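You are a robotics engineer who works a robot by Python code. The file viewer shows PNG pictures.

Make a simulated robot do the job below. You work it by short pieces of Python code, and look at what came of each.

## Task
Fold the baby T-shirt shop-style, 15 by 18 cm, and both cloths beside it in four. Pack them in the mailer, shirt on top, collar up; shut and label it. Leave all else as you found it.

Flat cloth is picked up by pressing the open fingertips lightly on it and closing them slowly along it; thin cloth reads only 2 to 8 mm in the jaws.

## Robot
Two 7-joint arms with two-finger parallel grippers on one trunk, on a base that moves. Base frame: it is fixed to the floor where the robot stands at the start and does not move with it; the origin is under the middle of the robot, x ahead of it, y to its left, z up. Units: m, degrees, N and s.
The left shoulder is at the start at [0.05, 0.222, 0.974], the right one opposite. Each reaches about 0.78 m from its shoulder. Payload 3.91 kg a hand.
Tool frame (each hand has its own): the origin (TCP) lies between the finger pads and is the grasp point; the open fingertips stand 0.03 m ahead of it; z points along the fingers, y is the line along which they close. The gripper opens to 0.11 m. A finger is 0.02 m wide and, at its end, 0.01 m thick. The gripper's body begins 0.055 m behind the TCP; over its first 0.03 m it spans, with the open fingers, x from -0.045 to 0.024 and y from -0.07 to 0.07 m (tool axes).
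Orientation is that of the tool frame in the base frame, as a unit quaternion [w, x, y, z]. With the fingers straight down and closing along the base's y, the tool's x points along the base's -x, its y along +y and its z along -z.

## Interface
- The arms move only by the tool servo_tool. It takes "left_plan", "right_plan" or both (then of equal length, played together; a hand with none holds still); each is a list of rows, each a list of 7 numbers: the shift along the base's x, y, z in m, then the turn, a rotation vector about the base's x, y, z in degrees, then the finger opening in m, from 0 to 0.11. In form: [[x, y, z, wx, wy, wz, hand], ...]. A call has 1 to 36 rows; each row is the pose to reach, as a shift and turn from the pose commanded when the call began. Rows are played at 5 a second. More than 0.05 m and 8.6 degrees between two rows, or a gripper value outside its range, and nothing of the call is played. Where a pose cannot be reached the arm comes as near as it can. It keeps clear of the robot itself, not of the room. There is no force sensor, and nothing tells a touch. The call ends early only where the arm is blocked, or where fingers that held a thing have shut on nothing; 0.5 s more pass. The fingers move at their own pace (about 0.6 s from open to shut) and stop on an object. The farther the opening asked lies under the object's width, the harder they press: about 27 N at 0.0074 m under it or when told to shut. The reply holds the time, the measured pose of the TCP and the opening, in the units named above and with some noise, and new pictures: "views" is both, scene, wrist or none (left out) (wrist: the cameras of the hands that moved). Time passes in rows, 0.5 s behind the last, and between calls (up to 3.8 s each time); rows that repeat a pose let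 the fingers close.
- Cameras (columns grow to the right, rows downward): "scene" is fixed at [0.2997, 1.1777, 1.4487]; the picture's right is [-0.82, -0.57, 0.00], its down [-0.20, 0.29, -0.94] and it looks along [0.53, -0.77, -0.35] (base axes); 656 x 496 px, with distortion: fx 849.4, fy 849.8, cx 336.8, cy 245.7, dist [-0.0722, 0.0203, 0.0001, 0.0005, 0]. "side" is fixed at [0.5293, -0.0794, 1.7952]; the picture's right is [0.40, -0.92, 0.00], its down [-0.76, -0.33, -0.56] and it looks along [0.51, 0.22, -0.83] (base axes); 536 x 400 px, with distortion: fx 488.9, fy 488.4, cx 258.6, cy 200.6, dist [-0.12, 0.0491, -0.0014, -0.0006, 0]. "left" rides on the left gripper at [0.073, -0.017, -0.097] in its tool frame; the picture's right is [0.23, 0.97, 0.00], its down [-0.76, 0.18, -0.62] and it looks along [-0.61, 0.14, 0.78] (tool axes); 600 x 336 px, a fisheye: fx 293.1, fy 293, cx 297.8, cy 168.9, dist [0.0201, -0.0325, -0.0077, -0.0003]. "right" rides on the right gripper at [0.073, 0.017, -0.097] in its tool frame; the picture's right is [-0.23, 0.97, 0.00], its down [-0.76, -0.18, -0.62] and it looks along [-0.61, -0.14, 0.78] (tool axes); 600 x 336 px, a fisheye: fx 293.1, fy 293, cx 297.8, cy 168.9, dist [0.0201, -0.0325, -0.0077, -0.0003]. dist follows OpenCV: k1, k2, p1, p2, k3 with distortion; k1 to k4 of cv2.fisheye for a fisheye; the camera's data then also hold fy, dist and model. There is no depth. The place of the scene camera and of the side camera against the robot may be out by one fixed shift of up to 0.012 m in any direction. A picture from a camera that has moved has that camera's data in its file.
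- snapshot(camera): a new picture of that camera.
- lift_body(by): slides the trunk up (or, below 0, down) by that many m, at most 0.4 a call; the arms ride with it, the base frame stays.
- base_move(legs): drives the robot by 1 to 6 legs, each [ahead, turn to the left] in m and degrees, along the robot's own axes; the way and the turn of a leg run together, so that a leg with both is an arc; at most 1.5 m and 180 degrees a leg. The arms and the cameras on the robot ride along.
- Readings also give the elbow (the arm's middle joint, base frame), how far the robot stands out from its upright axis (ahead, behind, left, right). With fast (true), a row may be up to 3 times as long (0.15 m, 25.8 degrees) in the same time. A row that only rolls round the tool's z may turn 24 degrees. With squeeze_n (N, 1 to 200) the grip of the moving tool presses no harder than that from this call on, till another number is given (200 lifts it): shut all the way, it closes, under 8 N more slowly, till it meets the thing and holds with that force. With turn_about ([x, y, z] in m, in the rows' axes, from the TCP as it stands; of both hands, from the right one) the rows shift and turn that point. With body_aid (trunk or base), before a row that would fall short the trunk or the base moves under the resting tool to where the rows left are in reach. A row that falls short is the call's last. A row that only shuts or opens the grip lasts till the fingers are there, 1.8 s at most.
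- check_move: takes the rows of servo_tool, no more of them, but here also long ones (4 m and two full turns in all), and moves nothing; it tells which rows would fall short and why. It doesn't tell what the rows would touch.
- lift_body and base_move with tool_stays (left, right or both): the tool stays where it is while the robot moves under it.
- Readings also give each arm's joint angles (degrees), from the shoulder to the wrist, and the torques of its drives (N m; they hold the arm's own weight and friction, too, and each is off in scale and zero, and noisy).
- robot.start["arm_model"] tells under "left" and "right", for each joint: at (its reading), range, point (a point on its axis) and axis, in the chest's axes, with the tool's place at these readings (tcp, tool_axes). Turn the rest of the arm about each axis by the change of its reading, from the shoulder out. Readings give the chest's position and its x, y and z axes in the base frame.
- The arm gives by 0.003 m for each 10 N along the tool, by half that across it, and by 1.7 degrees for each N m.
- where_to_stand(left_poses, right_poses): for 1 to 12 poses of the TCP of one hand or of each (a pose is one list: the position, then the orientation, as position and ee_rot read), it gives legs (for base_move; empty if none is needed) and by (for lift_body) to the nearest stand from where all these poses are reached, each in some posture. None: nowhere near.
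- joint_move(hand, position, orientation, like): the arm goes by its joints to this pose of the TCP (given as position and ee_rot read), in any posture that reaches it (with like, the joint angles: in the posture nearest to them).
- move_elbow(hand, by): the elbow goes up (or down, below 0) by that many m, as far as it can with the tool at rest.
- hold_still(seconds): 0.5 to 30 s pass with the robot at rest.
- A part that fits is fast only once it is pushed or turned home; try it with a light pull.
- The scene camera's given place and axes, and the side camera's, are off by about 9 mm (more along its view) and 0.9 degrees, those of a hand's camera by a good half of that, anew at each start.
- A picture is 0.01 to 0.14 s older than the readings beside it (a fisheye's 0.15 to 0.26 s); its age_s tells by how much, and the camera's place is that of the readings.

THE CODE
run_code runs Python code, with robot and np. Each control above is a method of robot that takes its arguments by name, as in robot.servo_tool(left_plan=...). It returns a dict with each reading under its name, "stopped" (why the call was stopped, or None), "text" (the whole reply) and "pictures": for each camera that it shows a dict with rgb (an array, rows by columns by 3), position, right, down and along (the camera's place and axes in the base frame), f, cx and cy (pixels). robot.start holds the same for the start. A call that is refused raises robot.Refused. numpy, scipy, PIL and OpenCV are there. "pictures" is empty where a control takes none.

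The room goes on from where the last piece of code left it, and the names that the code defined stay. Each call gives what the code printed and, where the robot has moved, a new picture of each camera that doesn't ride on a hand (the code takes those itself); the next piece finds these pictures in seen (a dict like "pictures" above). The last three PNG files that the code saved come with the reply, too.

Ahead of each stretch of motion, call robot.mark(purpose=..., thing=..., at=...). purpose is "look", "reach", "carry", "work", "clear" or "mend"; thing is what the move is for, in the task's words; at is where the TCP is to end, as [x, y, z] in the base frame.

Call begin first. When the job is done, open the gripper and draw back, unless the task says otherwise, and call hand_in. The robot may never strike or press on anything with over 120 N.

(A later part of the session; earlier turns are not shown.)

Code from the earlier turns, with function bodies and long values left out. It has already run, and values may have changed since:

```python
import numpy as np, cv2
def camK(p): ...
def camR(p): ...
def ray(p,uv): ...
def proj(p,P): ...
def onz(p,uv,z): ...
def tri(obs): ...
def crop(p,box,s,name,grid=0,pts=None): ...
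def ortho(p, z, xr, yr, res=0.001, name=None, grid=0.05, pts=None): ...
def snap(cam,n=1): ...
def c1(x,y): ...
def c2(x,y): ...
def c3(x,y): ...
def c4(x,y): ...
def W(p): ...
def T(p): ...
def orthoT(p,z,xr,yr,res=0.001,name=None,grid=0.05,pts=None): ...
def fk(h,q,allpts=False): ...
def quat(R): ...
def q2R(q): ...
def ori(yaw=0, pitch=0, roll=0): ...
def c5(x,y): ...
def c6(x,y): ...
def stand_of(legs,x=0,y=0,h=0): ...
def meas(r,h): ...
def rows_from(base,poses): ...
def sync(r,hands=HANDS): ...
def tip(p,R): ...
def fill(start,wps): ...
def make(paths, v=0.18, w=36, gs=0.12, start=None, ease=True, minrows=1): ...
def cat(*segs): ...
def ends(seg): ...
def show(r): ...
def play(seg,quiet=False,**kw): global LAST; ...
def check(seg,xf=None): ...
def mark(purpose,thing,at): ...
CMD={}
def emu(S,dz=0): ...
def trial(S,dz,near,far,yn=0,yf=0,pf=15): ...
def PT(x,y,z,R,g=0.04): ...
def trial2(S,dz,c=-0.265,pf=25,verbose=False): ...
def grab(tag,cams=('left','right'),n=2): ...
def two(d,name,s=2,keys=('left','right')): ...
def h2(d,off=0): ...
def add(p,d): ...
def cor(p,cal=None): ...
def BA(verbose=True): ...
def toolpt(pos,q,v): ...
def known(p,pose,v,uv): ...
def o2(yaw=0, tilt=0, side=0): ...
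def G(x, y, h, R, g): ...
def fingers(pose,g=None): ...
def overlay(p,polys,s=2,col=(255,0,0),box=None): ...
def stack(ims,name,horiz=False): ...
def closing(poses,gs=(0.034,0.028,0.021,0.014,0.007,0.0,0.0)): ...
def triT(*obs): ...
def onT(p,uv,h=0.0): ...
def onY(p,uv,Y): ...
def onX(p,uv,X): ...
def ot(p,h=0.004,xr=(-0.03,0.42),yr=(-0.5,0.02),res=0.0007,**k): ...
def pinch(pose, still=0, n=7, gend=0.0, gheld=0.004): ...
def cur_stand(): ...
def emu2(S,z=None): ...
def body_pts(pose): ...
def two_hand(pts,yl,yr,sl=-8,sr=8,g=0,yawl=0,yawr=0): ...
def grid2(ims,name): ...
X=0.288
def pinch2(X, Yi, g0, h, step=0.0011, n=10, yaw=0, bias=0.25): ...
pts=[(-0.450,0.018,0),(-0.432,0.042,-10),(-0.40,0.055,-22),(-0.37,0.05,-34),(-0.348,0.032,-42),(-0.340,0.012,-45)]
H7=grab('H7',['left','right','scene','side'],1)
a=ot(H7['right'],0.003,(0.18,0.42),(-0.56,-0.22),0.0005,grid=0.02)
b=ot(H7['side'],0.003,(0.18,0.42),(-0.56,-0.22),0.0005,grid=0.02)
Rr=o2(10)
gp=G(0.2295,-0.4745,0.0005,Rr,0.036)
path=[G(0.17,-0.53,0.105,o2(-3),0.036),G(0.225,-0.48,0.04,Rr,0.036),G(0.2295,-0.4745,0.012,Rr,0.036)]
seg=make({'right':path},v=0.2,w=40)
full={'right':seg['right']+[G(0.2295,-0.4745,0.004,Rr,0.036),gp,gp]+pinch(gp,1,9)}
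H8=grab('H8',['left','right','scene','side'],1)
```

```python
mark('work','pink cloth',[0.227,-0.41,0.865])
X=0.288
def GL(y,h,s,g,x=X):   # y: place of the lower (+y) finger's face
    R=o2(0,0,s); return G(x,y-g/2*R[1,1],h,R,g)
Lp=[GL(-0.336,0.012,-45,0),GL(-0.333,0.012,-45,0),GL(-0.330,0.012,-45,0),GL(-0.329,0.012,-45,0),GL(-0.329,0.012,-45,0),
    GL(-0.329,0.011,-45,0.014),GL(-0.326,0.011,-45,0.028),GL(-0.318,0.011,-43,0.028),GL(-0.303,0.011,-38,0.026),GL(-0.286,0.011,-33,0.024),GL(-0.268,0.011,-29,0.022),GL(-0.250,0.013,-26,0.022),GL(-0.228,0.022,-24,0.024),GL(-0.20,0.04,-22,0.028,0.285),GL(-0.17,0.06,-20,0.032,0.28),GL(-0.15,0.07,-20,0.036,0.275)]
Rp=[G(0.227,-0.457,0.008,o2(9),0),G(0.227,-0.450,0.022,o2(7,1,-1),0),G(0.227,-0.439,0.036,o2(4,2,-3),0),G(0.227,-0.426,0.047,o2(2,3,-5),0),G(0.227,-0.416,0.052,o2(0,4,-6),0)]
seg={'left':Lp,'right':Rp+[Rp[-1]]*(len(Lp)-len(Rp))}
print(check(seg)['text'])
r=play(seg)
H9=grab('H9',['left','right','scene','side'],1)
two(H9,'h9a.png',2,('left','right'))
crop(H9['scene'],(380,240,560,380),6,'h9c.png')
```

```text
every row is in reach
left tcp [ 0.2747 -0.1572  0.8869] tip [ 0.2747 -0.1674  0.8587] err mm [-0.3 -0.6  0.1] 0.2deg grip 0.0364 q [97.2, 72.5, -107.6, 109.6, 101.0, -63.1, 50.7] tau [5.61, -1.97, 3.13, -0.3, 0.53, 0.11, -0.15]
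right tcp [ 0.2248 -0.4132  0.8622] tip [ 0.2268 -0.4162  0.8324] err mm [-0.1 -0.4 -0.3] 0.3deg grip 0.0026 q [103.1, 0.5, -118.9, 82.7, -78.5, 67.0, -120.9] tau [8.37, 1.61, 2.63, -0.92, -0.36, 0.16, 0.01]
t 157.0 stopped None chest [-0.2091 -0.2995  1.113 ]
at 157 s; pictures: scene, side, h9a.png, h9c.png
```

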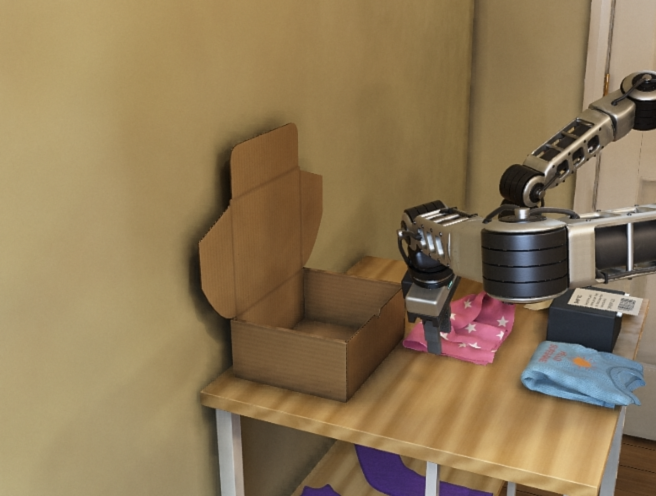

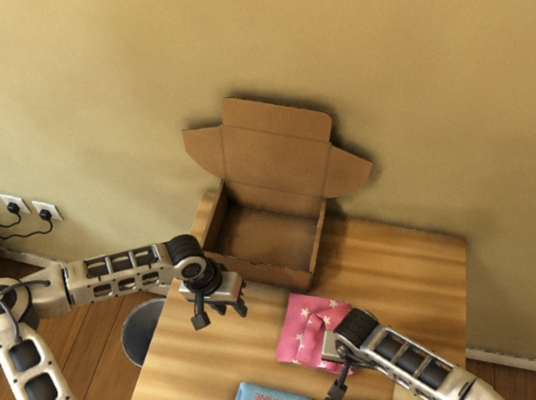

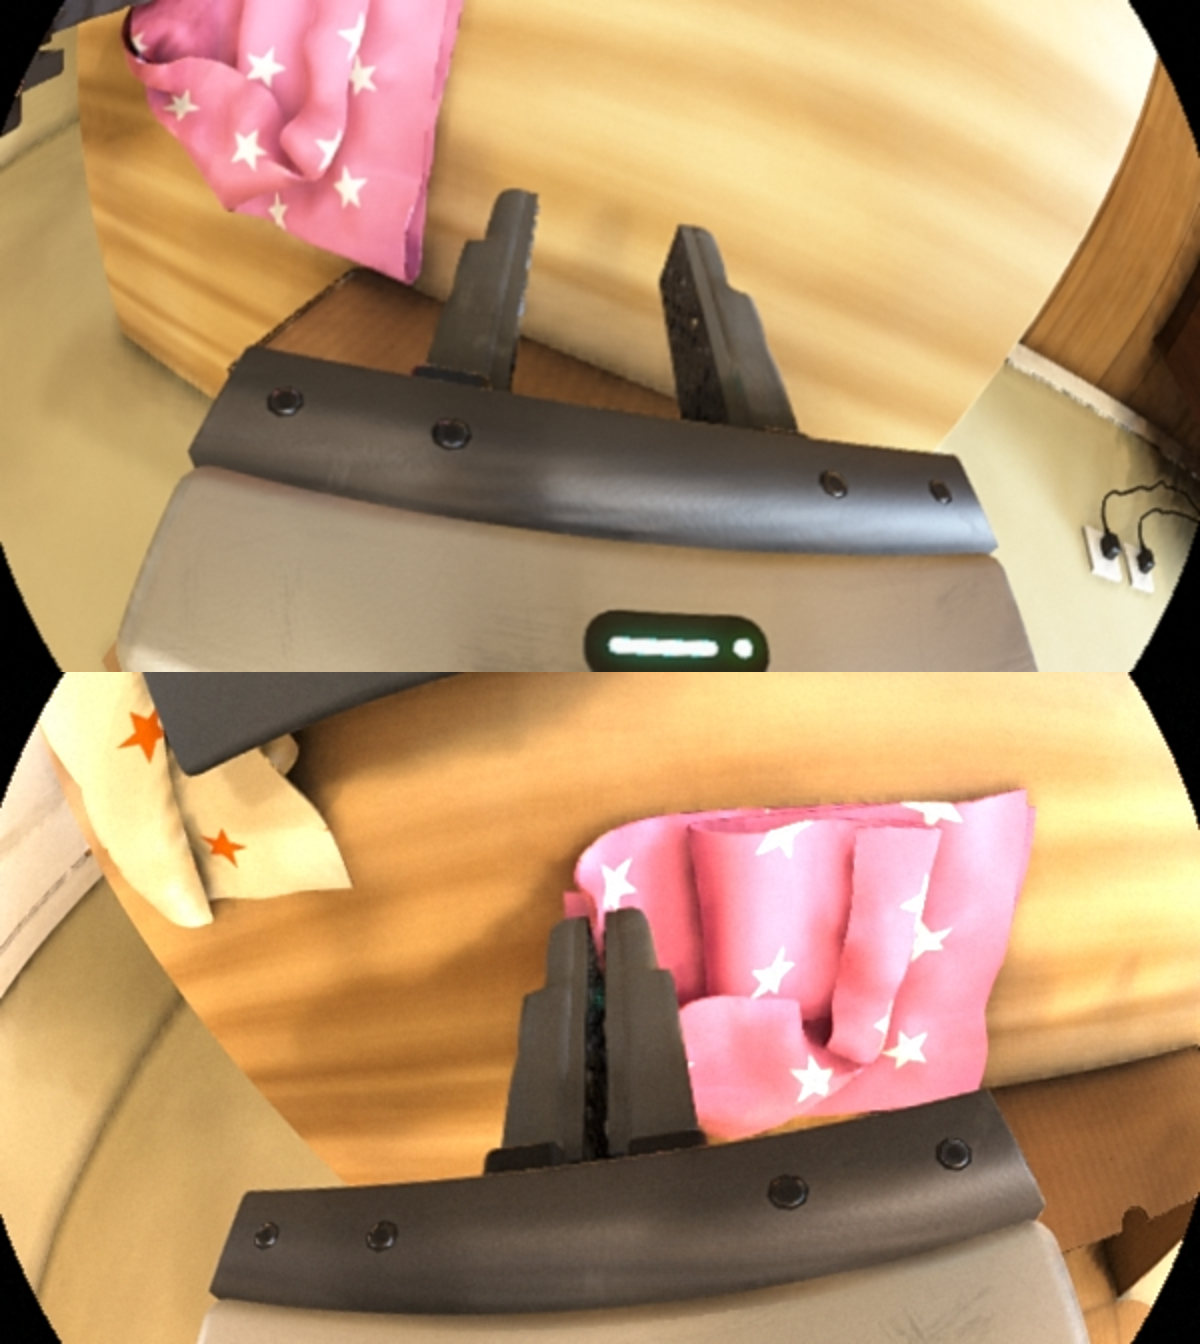

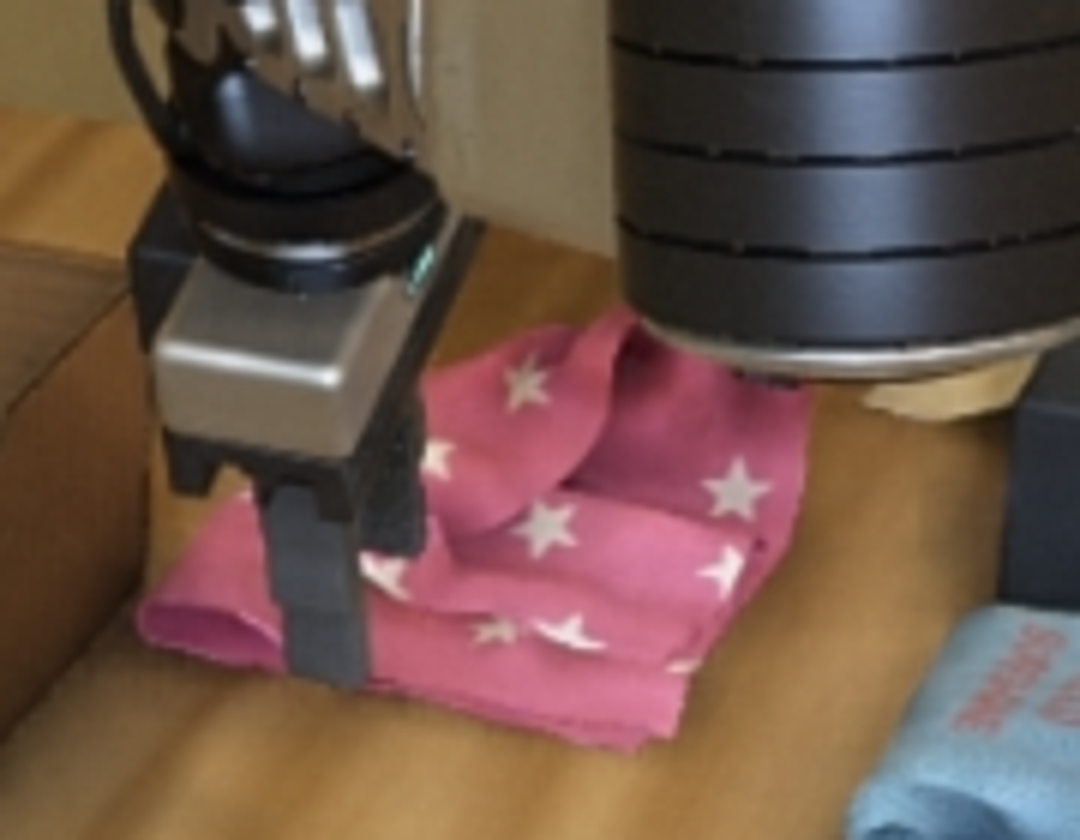

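```python
a=ot(H9['right'],0.008,(0.19,0.40),(-0.48,-0.24),0.00035,grid=0.02)
b=ot(H9['left'],0.008,(0.19,0.40),(-0.48,-0.24),0.00035,grid=0.02)
c=ot(H9['side'],0.008,(0.19,0.40),(-0.48,-0.24),0.00035,grid=0.02)
d=ot(H9['scene'],0.008,(0.19,0.40),(-0.48,-0.24),0.00035,grid=0.02)
grid2([a,b,c,d],'h9b.png')
crop(H9['left'],(50,0,250,150),6,'h9d.png',grid=10)
crop(H9['right'],(270,40,530,240),5,'h9e.png',grid=10)
```

```text
at 157 s; pictures: h9b.png, h9d.png, h9e.png
```

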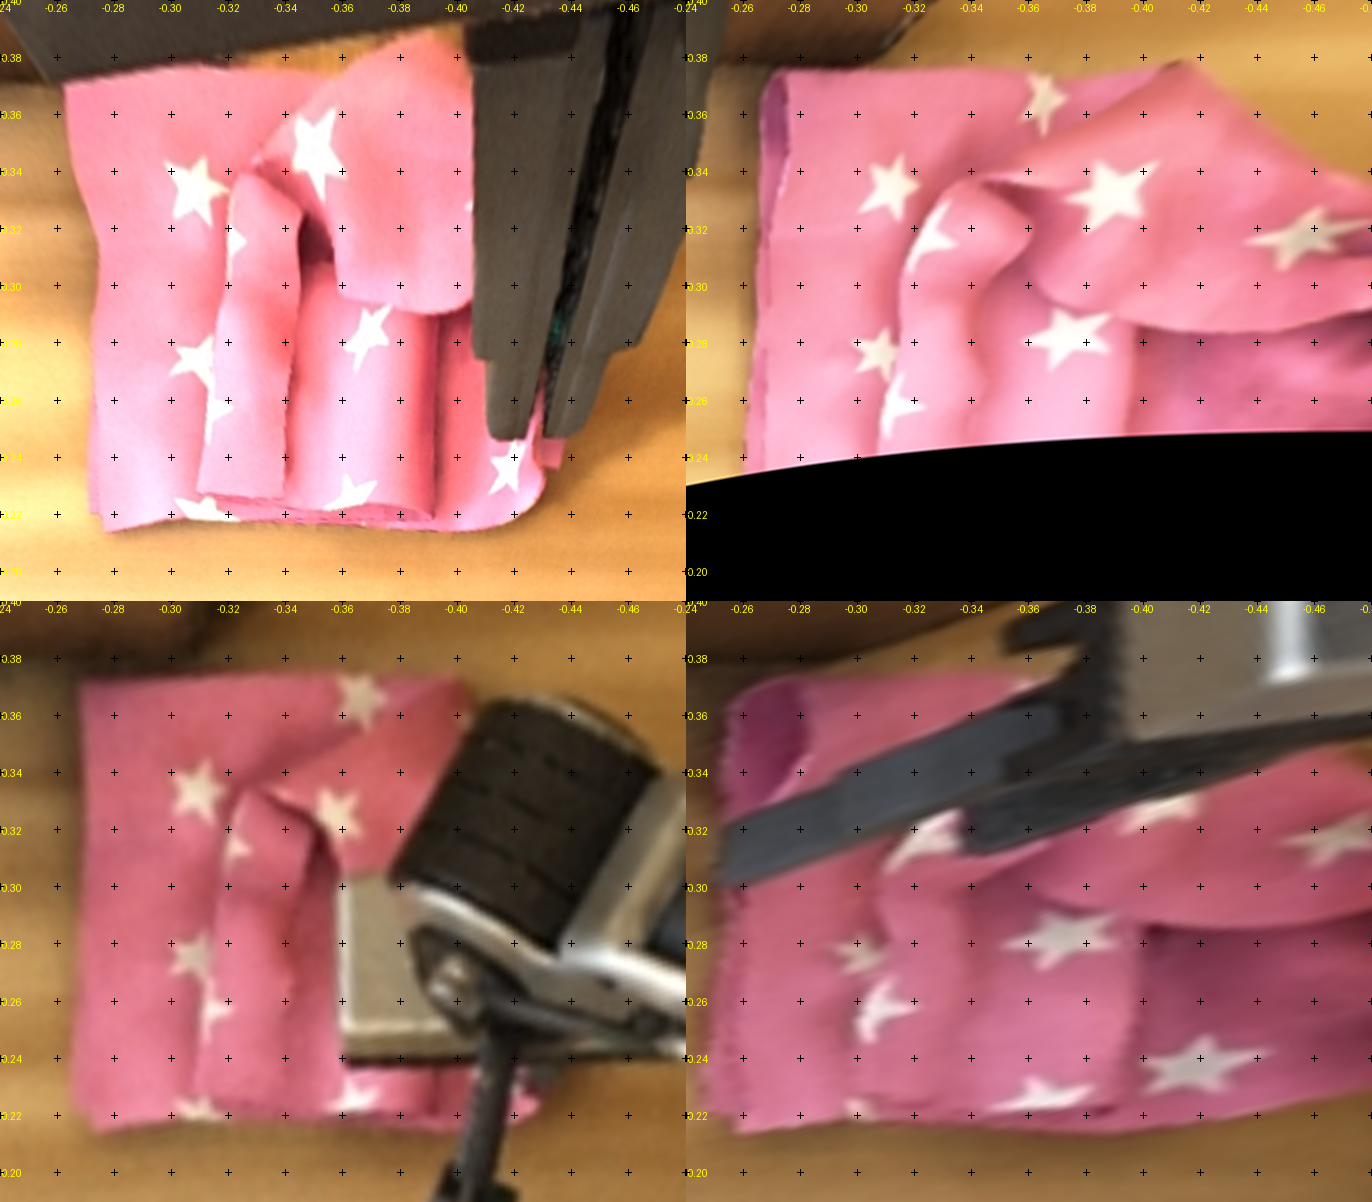

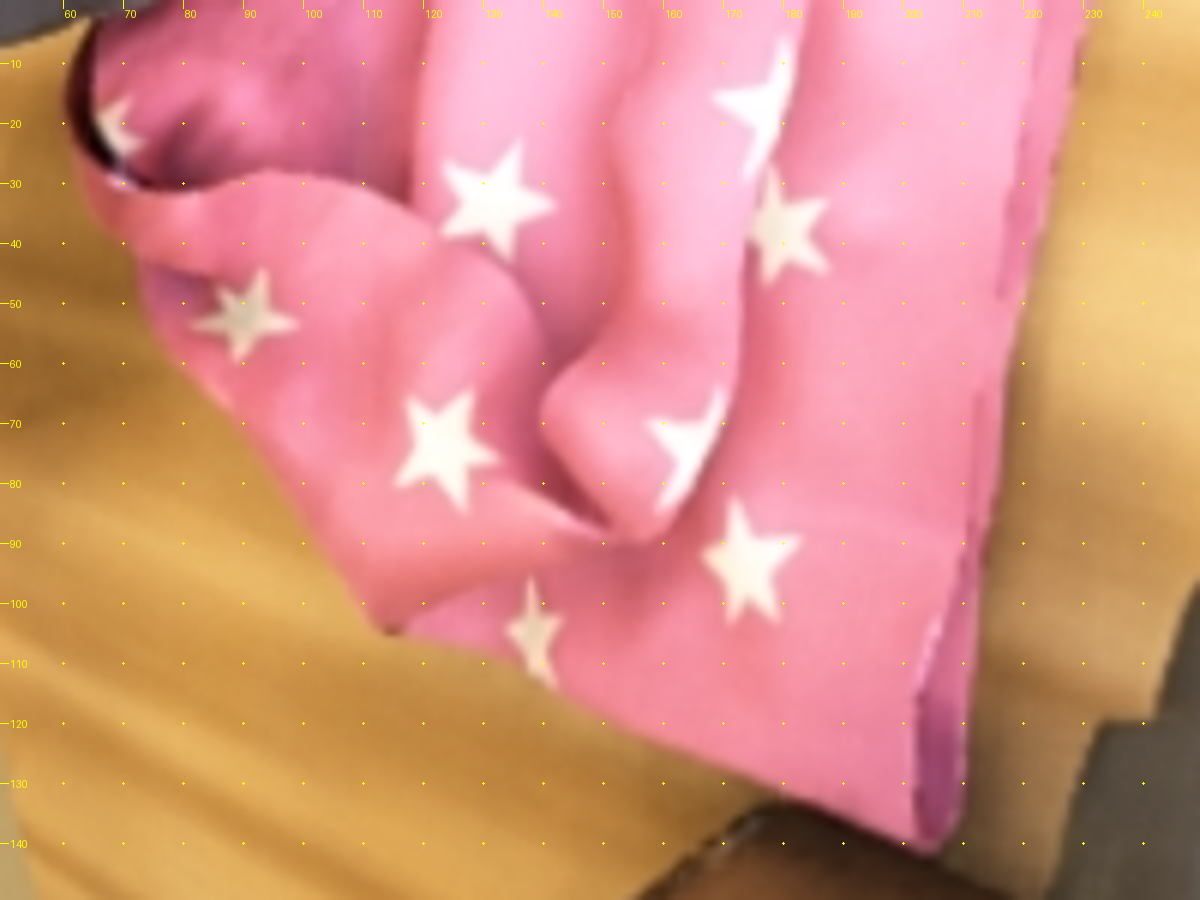

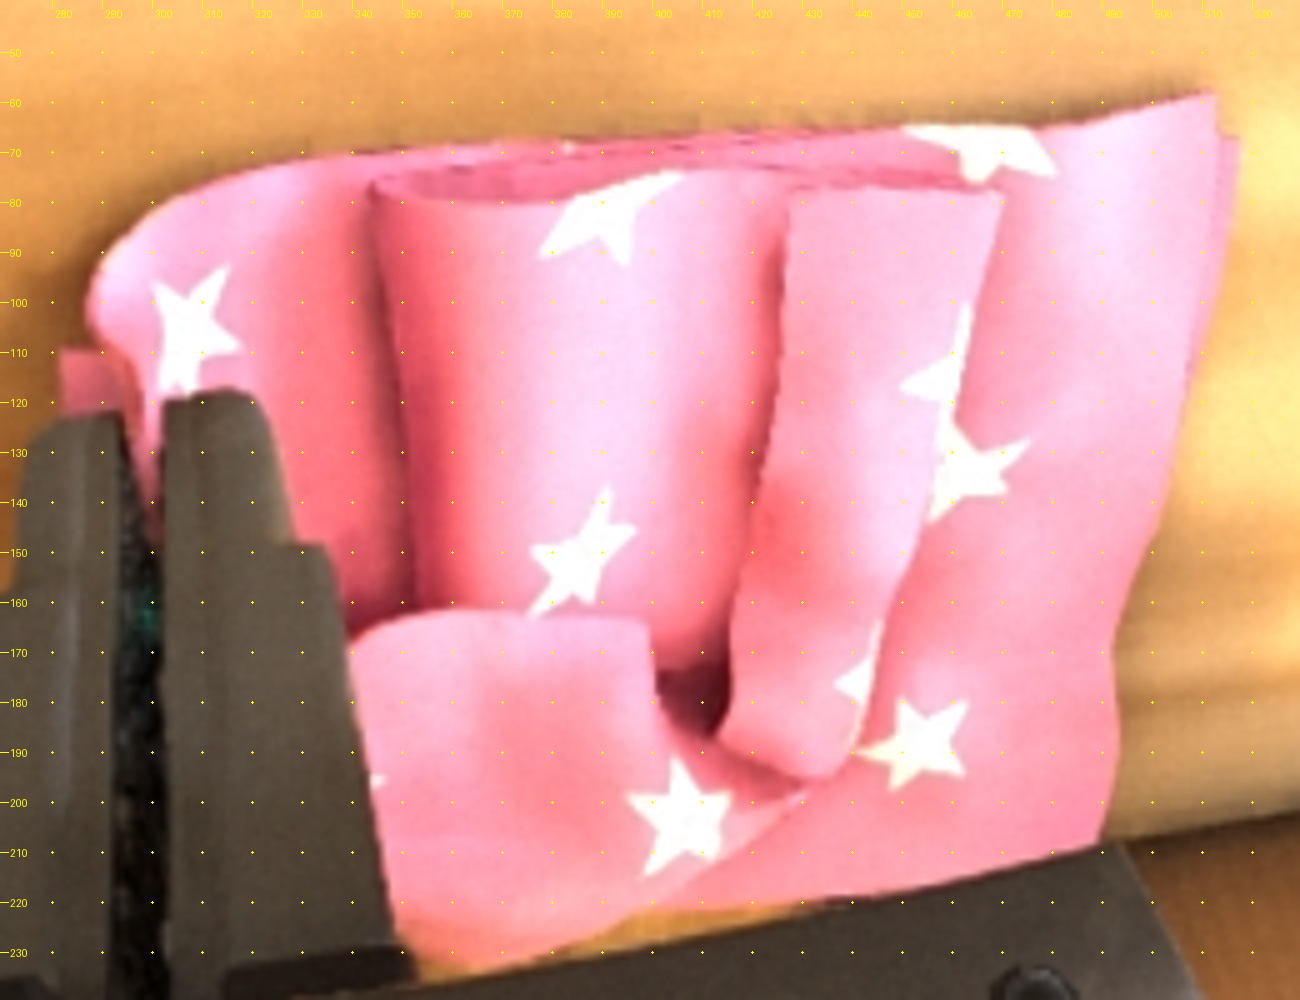

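```python
def mind(pl,pr):
    a=np.array(body_pts(pl)); b=np.array(body_pts(pr)); return np.linalg.norm(a[:,None]-b[None],axis=2).min()
Xs=0.277; Yp=-0.357
def GS(g,h,s): return G(Xs,Yp+g/2,h,o2(0,0,s),g)
Lpath=[G(0.277,-0.29,0.05,o2(0,0,-10),0.004),G(Xs,Yp+0.002,0.03,o2(0,0,0),0.0),GS(0,0.012,0.8)]
for ry,rs,rt in ((-0.425,15,5),(-0.43,25,5),(-0.44,25,5),(-0.44,32,5)):
    Rw=G(0.227,ry,0.047,o2(0,rt,rs),0)
    seg=make({'left':Lpath,'right':[G(0.227,(ry-0.416)/2,0.05,o2(0,rt,(rs-6)/2),0),Rw,Rw]},v=0.18,w=40)
    print(ry,rs,len(seg['left']),check(seg)['text'][:300],mind(Lpath[-1],Rw))
print(np.array(body_pts(Lpath[-1])).round(3))
```

```text
-0.425 15 8 every row is in reach 0.02388641320098181
-0.43 25 8 every row is in reach 0.018610974430568868
-0.44 25 8 every row is in reach 0.02284956734164655
-0.44 32 8 every row is in reach 0.032974242280657984
[[ 0.322 -0.413  0.875]
 [ 0.322 -0.414  0.92 ]
 [ 0.322 -0.303  0.877]
 [ 0.322 -0.304  0.922]
 [ 0.253 -0.413  0.875]
 [ 0.253 -0.414  0.92 ]
 [ 0.253 -0.303  0.877]
 [ 0.253 -0.304  0.922]]
at 157 s; pictures: scene, side
```

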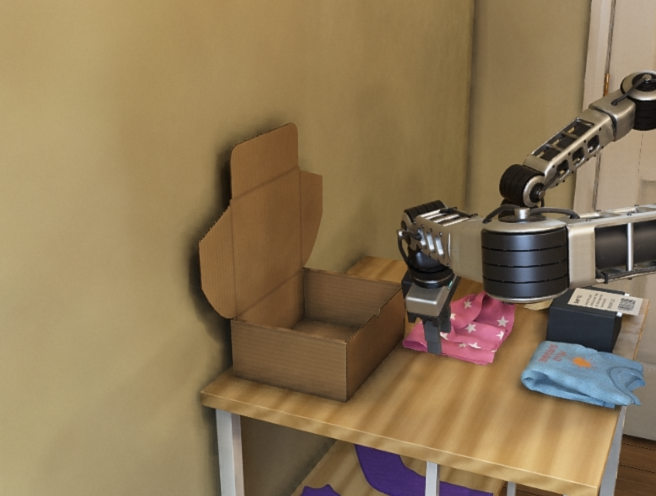

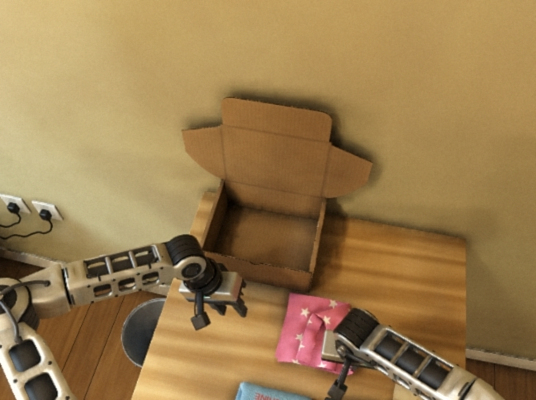

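```python
from scipy.spatial import cKDTree
def _box(x0,x1,y0,y1,z0,z1,d=0.008):
    ax=[np.linspace(a,b,max(2,int(np.ceil((b-a)/d))+1)) for a,b in((x0,x1),(y0,y1),(z0,z1))]
    return np.stack(np.meshgrid(*ax),-1).reshape(-1,3)
def _cyl(r,z0,z1):
    return np.array([[r*np.cos(a),r*np.sin(a),z] for a in np.linspace(0,2*np.pi,28,endpoint=False) for z in np.arange(z0,z1+1e-6,0.01)])
def cloud(pose,hand,parts=False):
    p,R,g=pose; cy=-0.017 if hand=='left' else 0.017
    P={'f+':np.r_[_box(-.01,.01,g/2,g/2+.01,0.01,.03,.005),_box(-.012,.012,g/2,g/2+.018,-.055,.01,.006)],
       'f-':np.r_[_box(-.01,.01,-g/2-.01,-g/2,0.01,.03,.005),_box(-.012,.012,-g/2-.018,-g/2,-.055,.01,.006)],
       'rail':_box(-.024,.024,-.055,.055,-.10,-.055),'block':_box(-.045,-.024,-.03,.03,-.11,-.055),
       'wrist':np.r_[_cyl(.04,-.16,-.10),_cyl(.055,-.25,-.16)],
       'cam':np.r_[_box(.06,.095,cy-.018,cy+.018,-.122,-.088),_box(.03,.07,cy-.006,cy+.006,-.14,-.115)]}
    P={k:v@R.T+p for k,v in P.items()}
    return P if parts else np.concatenate(list(P.values()))
def gap(pl,pr):
    A_=cloud(pl,'left',True); B_=cloud(pr,'right',True); best=(9,)
    for kb,b in B_.items():
        t=cKDTree(b)
        for ka,a in A_.items():
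            d=t.query(a)[0].min()
            if d<best[0]: best=(round(float(d),4),ka,kb)
    return best
for ry,rs,rt in ((-0.416,-6,4),(-0.425,15,5),(-0.43,25,5),(-0.44,25,5),(-0.44,32,5),(-0.445,35,0)):
    Rw=G(0.227,ry,0.047,o2(0,rt,rs),0)
    print(ry,rs,gap(Lpath[-1],Rw),gap(Lpath[-2],Rw),gap(GS(0,0.005,0.8),Rw))
```

```text
-0.416 -6 (0.0004, 'cam', 'rail') (0.001, 'wrist', 'wrist') (0.0006, 'cam', 'rail')
-0.425 15 (0.0014, 'cam', 'rail') (0.0045, 'cam', 'rail') (0.0016, 'cam', 'rail')
-0.43 25 (0.016, 'rail', 'rail') (0.0118, 'rail', 'rail') (0.0209, 'rail', 'f+')
-0.44 25 (0.0204, 'rail', 'rail') (0.0194, 'rail', 'rail') (0.0253, 'rail', 'rail')
-0.44 32 (0.0308, 'rail', 'rail') (0.031, 'rail', 'rail') (0.0291, 'rail', 'f+')
-0.445 35 (0.036, 'rail', 'f+') (0.0388, 'rail', 'rail') (0.0333, 'rail', 'f+')
at 157 s; pictures: none, as the robot has not moved
```

```python
Rw=G(0.227,-0.436,0.046,o2(0,3,32),0)
Lpath=[G(0.277,-0.28,0.05,o2(0,0,-10),0.004),G(Xs,Yp+0.003,0.026,o2(0,0,0),0.0),GS(0,0.011,0.8)]
sl=make({'left':Lpath},v=0.17,w=40)['left']; sr=make({'right':[Rw]},v=0.17,w=40)['right']
sl=sl+[GS(0,0.0047,0.8)]+[GS(g,0.0047,0.5) for g in (0.012,0.022,0.032,0.042,0.052,0.062,0.072)]
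sr=sr+[sr[-1]]*(len(sl)-len(sr))
seg={'left':sl,'right':sr}
print(len(sl),[gap(a,b)[0] for a,b in zip(sl,sr)]); print(check(seg)['text'])
if min(gap(a,b)[0] for a,b in zip(sl,sr))>0.018:
    mark('mend','pink cloth',[Xs,Yp+0.036,0.814])
    r=play(seg)
    H10=grab('H10',['left','right','scene','side'],1)
    two(H10,'h10a.png',2,('left','right'))
    crop(H10['scene'],(380,240,560,380),6,'h10c.png')
```

```text
16 [0.1518, 0.1365, 0.118, 0.1012, 0.084, 0.0543, 0.0271, 0.026, 0.026, 0.031, 0.0351, 0.0395, 0.044, 0.0486, 0.0532, 0.058]
every row is in reach
left tcp [ 0.2766 -0.3219  0.8148] tip [ 0.2768 -0.3217  0.7848] err mm [-0.4 -0.6  0.7] 0.5deg grip 0.0717 q [92.3, 28.6, -114.0, 90.0, 91.8, -67.3, 78.5] tau [8.61, -0.08, 2.28, -1.21, 0.18, -0.2, -0.17]
right tcp [ 0.2256 -0.4518  0.8561] tip [ 0.2271 -0.4359  0.8307] err mm [ 0.1  0.1 -0. ] 0.3deg grip 0.0026 q [87.9, 26.3, -105.2, 85.4, -63.3, 52.4, -150.3] tau [8.79, 1.27, 3.87, 0.84, 0.11, -0.18, 0.02]
t 160.7 stopped None chest [-0.2094 -0.2994  1.1135]
at 161 s; pictures: scene, side, h10a.png, h10c.png
```

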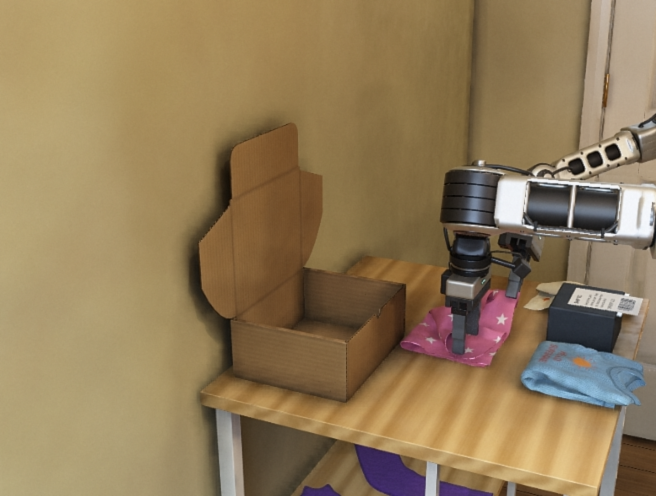

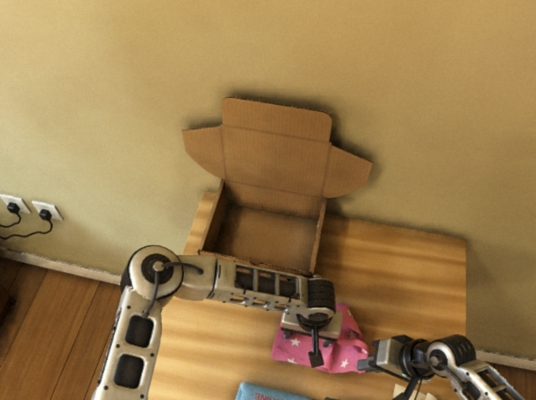

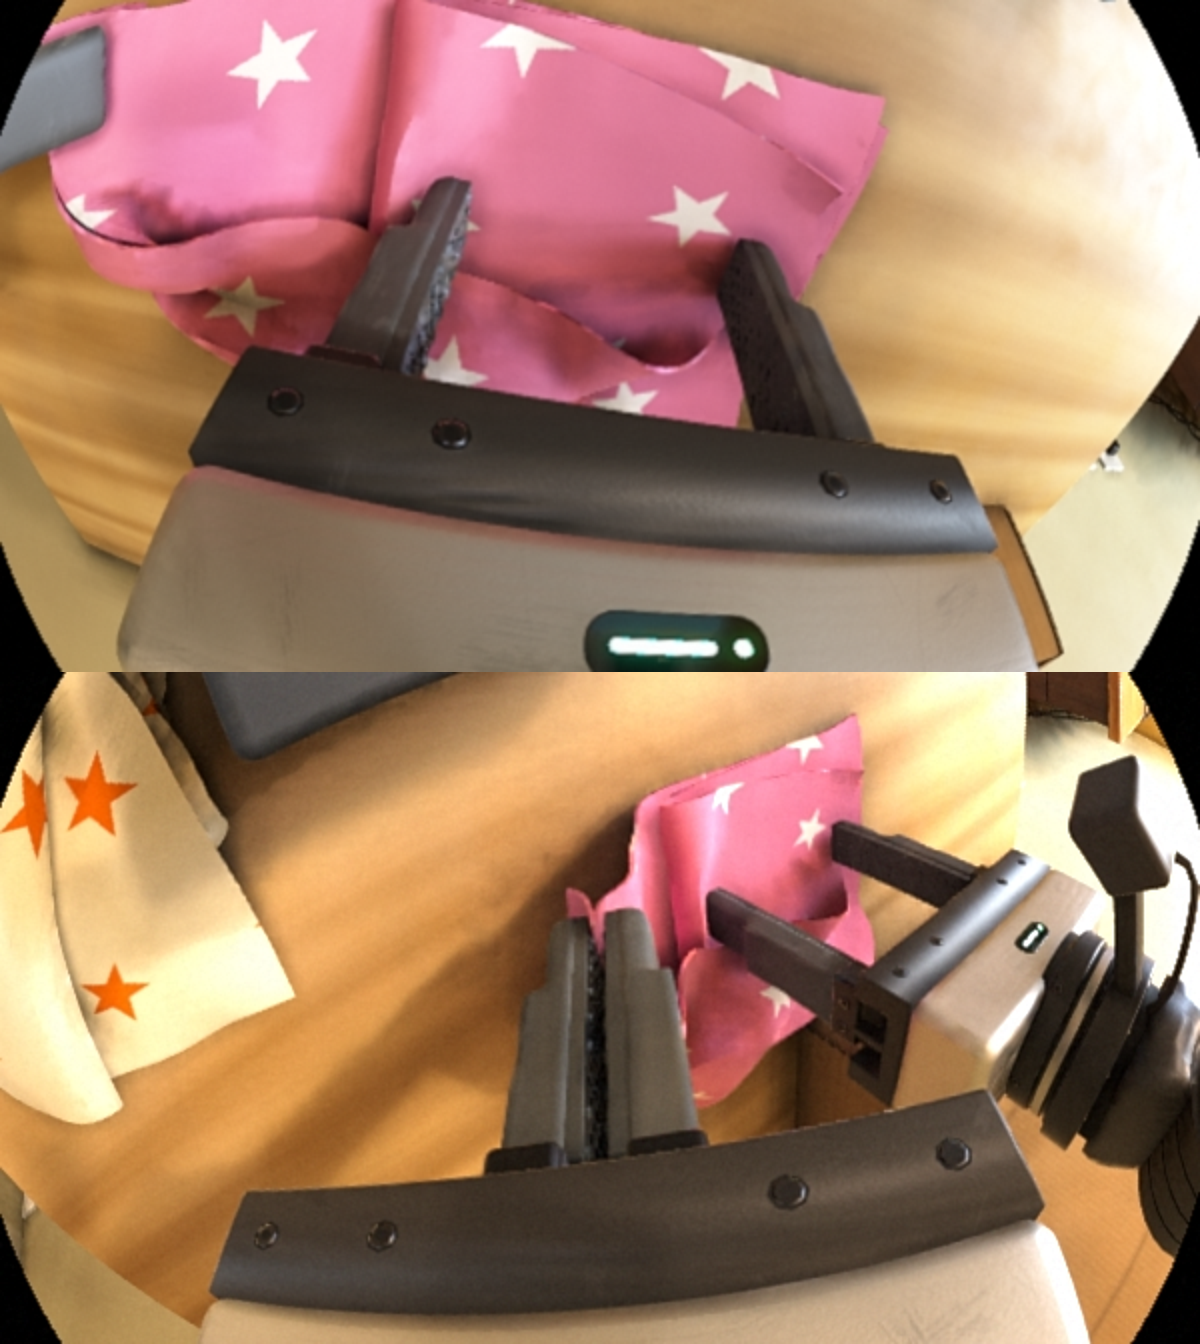

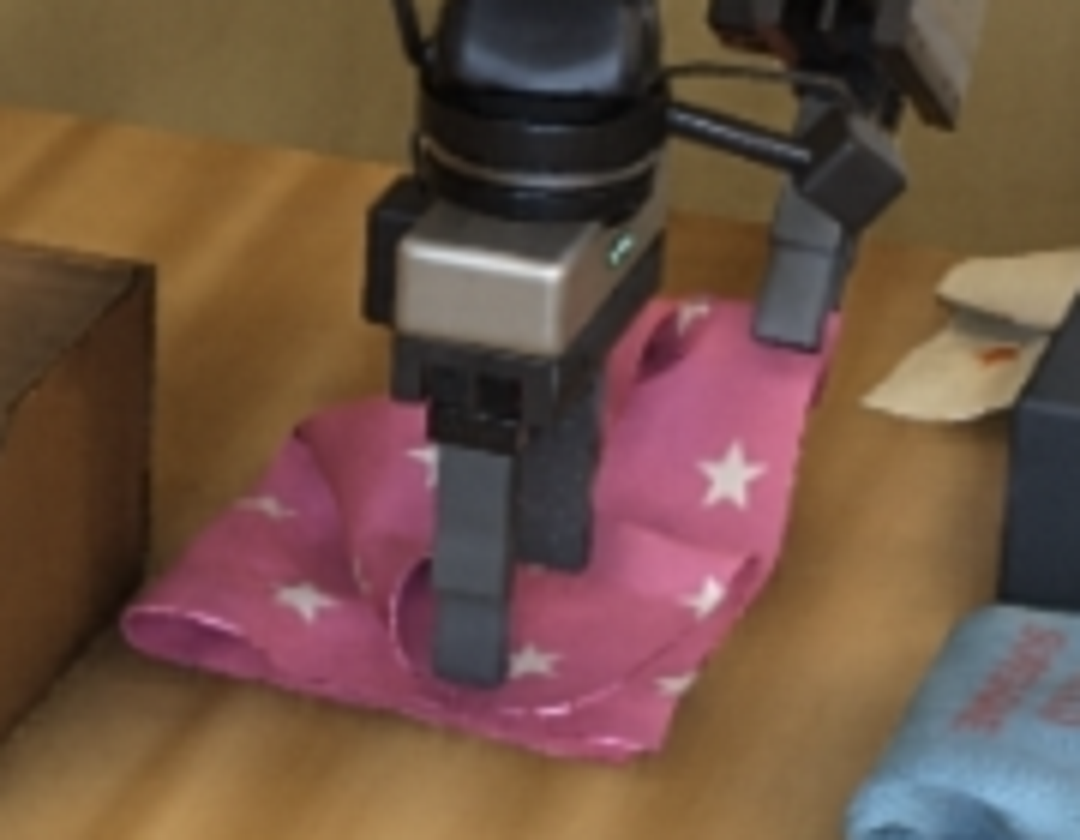

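```python
a=ot(H10['right'],0.005,(0.19,0.40),(-0.48,-0.24),0.00035,grid=0.02)
b=ot(H10['left'],0.005,(0.19,0.40),(-0.48,-0.24),0.00035,grid=0.02)
c=ot(H10['side'],0.005,(0.19,0.40),(-0.48,-0.24),0.00035,grid=0.02)
grid2([a,b,c],'h10b.png')
Lout=[G(0.277,-0.319,0.03,o2(0,0,-2),0.06),G(0.277,-0.27,0.06,o2(0,0,-10),0.045),G(0.27,-0.14,0.08,o2(0,0,-15),0.036)]
for sd,tl in ((-10,5),(-15,10),(-20,10),(-20,20)):
    Rp=[G(0.227,-0.41,0.058,o2(0,3,15),0),G(0.227,-0.375,0.055,o2(0,tl/2,0),0),G(0.227,-0.345,0.036,o2(0,tl,sd*0.8),0),G(0.227,-0.331,0.013,o2(0,tl,sd),0),G(0.227,-0.345,0.013,o2(0,tl,sd),0.03),G(0.227,-0.26,0.013,o2(0,tl,sd*0.5),0.03)]
    s2=make({'left':Lout+[Lout[-1]]*3,'right':Rp},v=0.15)
    print(sd,tl,len(s2['left']),check(s2)['text'][:200])
```

```text
-10 5 15 every row is in reach
-15 10 15 every row is in reach
-20 10 15 every row is in reach
-20 20 15 every row is in reach
at 161 s; pictures: scene, side, h10b.png
```

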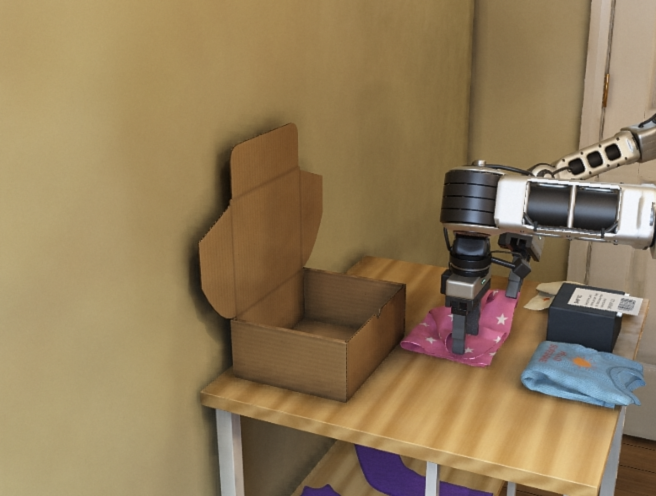

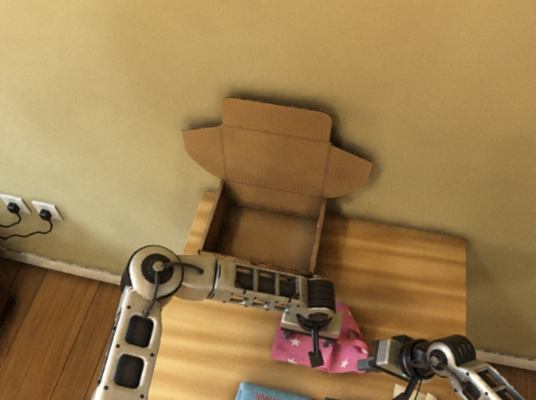

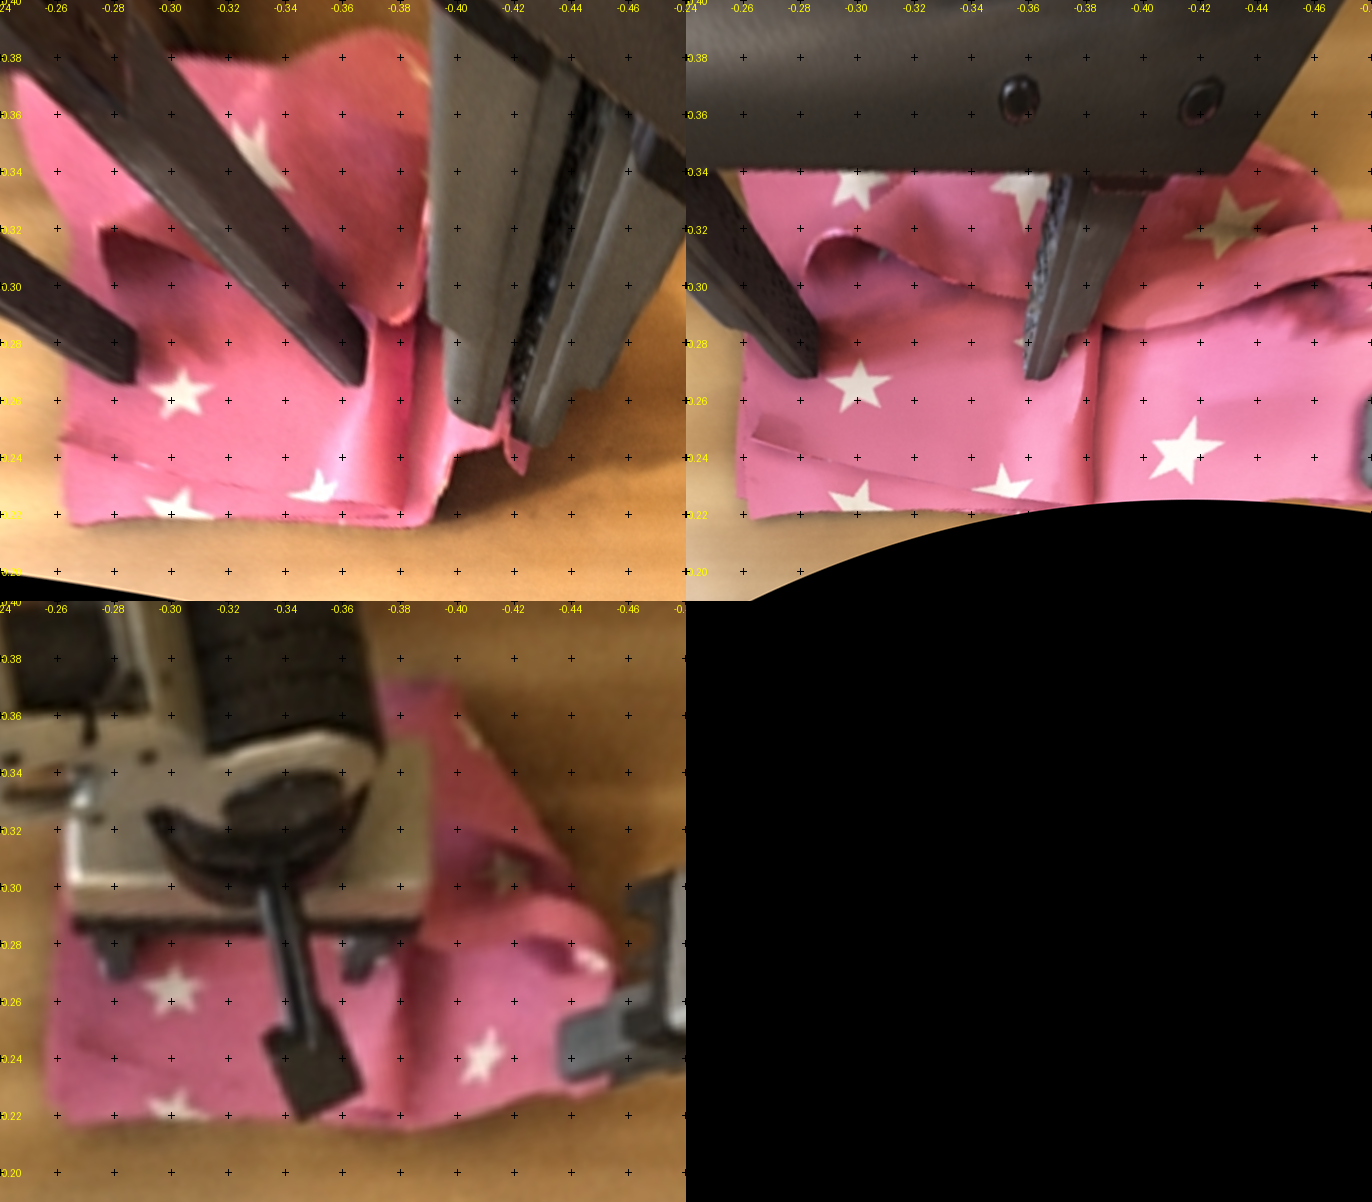

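```python
sl=make({'left':Lout},v=0.2,w=40)['left']
Rp=[G(0.229,-0.41,0.06,o2(0,3,15),0),G(0.231,-0.372,0.058,o2(0,5,-2),0),G(0.230,-0.340,0.038,o2(0,10,-16),0),G(0.228,-0.326,0.015,o2(0,10,-22),0)]
sr=[CMD['right']]*2+make({'right':Rp},v=0.10,w=36)['right']
n=max(len(sl),len(sr)); sl+= [sl[-1]]*(n-len(sl)); sr+=[sr[-1]]*(n-len(sr))
seg={'left':sl,'right':sr}
gs_=[gap(a,b)[0] for a,b in zip(sl,sr)]; print(n,gs_); ck=check(seg)['text']; print(ck)
if min(gs_)>0.02 and ck.startswith('every'):
    mark('work','pink cloth',[0.223,-0.315,0.825])
    r=play(seg)
    H11=grab('H11',['left','right','scene','side'],1)
    two(H11,'h11a.png',2,('left','right'))
    crop(H11['scene'],(380,240,560,380),6,'h11c.png')
```

```text
12 [0.0632, 0.0881, 0.1192, 0.1338, 0.1495, 0.1657, 0.1593, 0.1306, 0.104, 0.0769, 0.0542, 0.0393]
every row is in reach
left tcp [ 0.2695 -0.1328  0.8948] tip [ 0.2696 -0.1406  0.8658] err mm [-0.5 -0.6 -0.4] 0.3deg grip 0.0357 q [101.7, 74.7, -110.1, 111.2, 99.0, -68.5, 51.5] tau [5.73, -2.28, 3.09, -0.2, 0.45, 0.09, -0.12]
right tcp [ 0.223  -0.3151  0.8267] tip [ 0.2283 -0.3261  0.7993] err mm [ 0.2 -0.2 -0. ] 0.3deg grip 0.0026 q [91.9, -23.4, -116.8, 64.1, -93.6, 82.7, -110.8] tau [7.27, 0.61, 2.21, 0.16, -0.52, 0.38, -0.07]
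t 163.4 stopped None chest [-0.2091 -0.2994  1.1121]
at 164 s; pictures: scene, side, h11a.png, h11c.png
```

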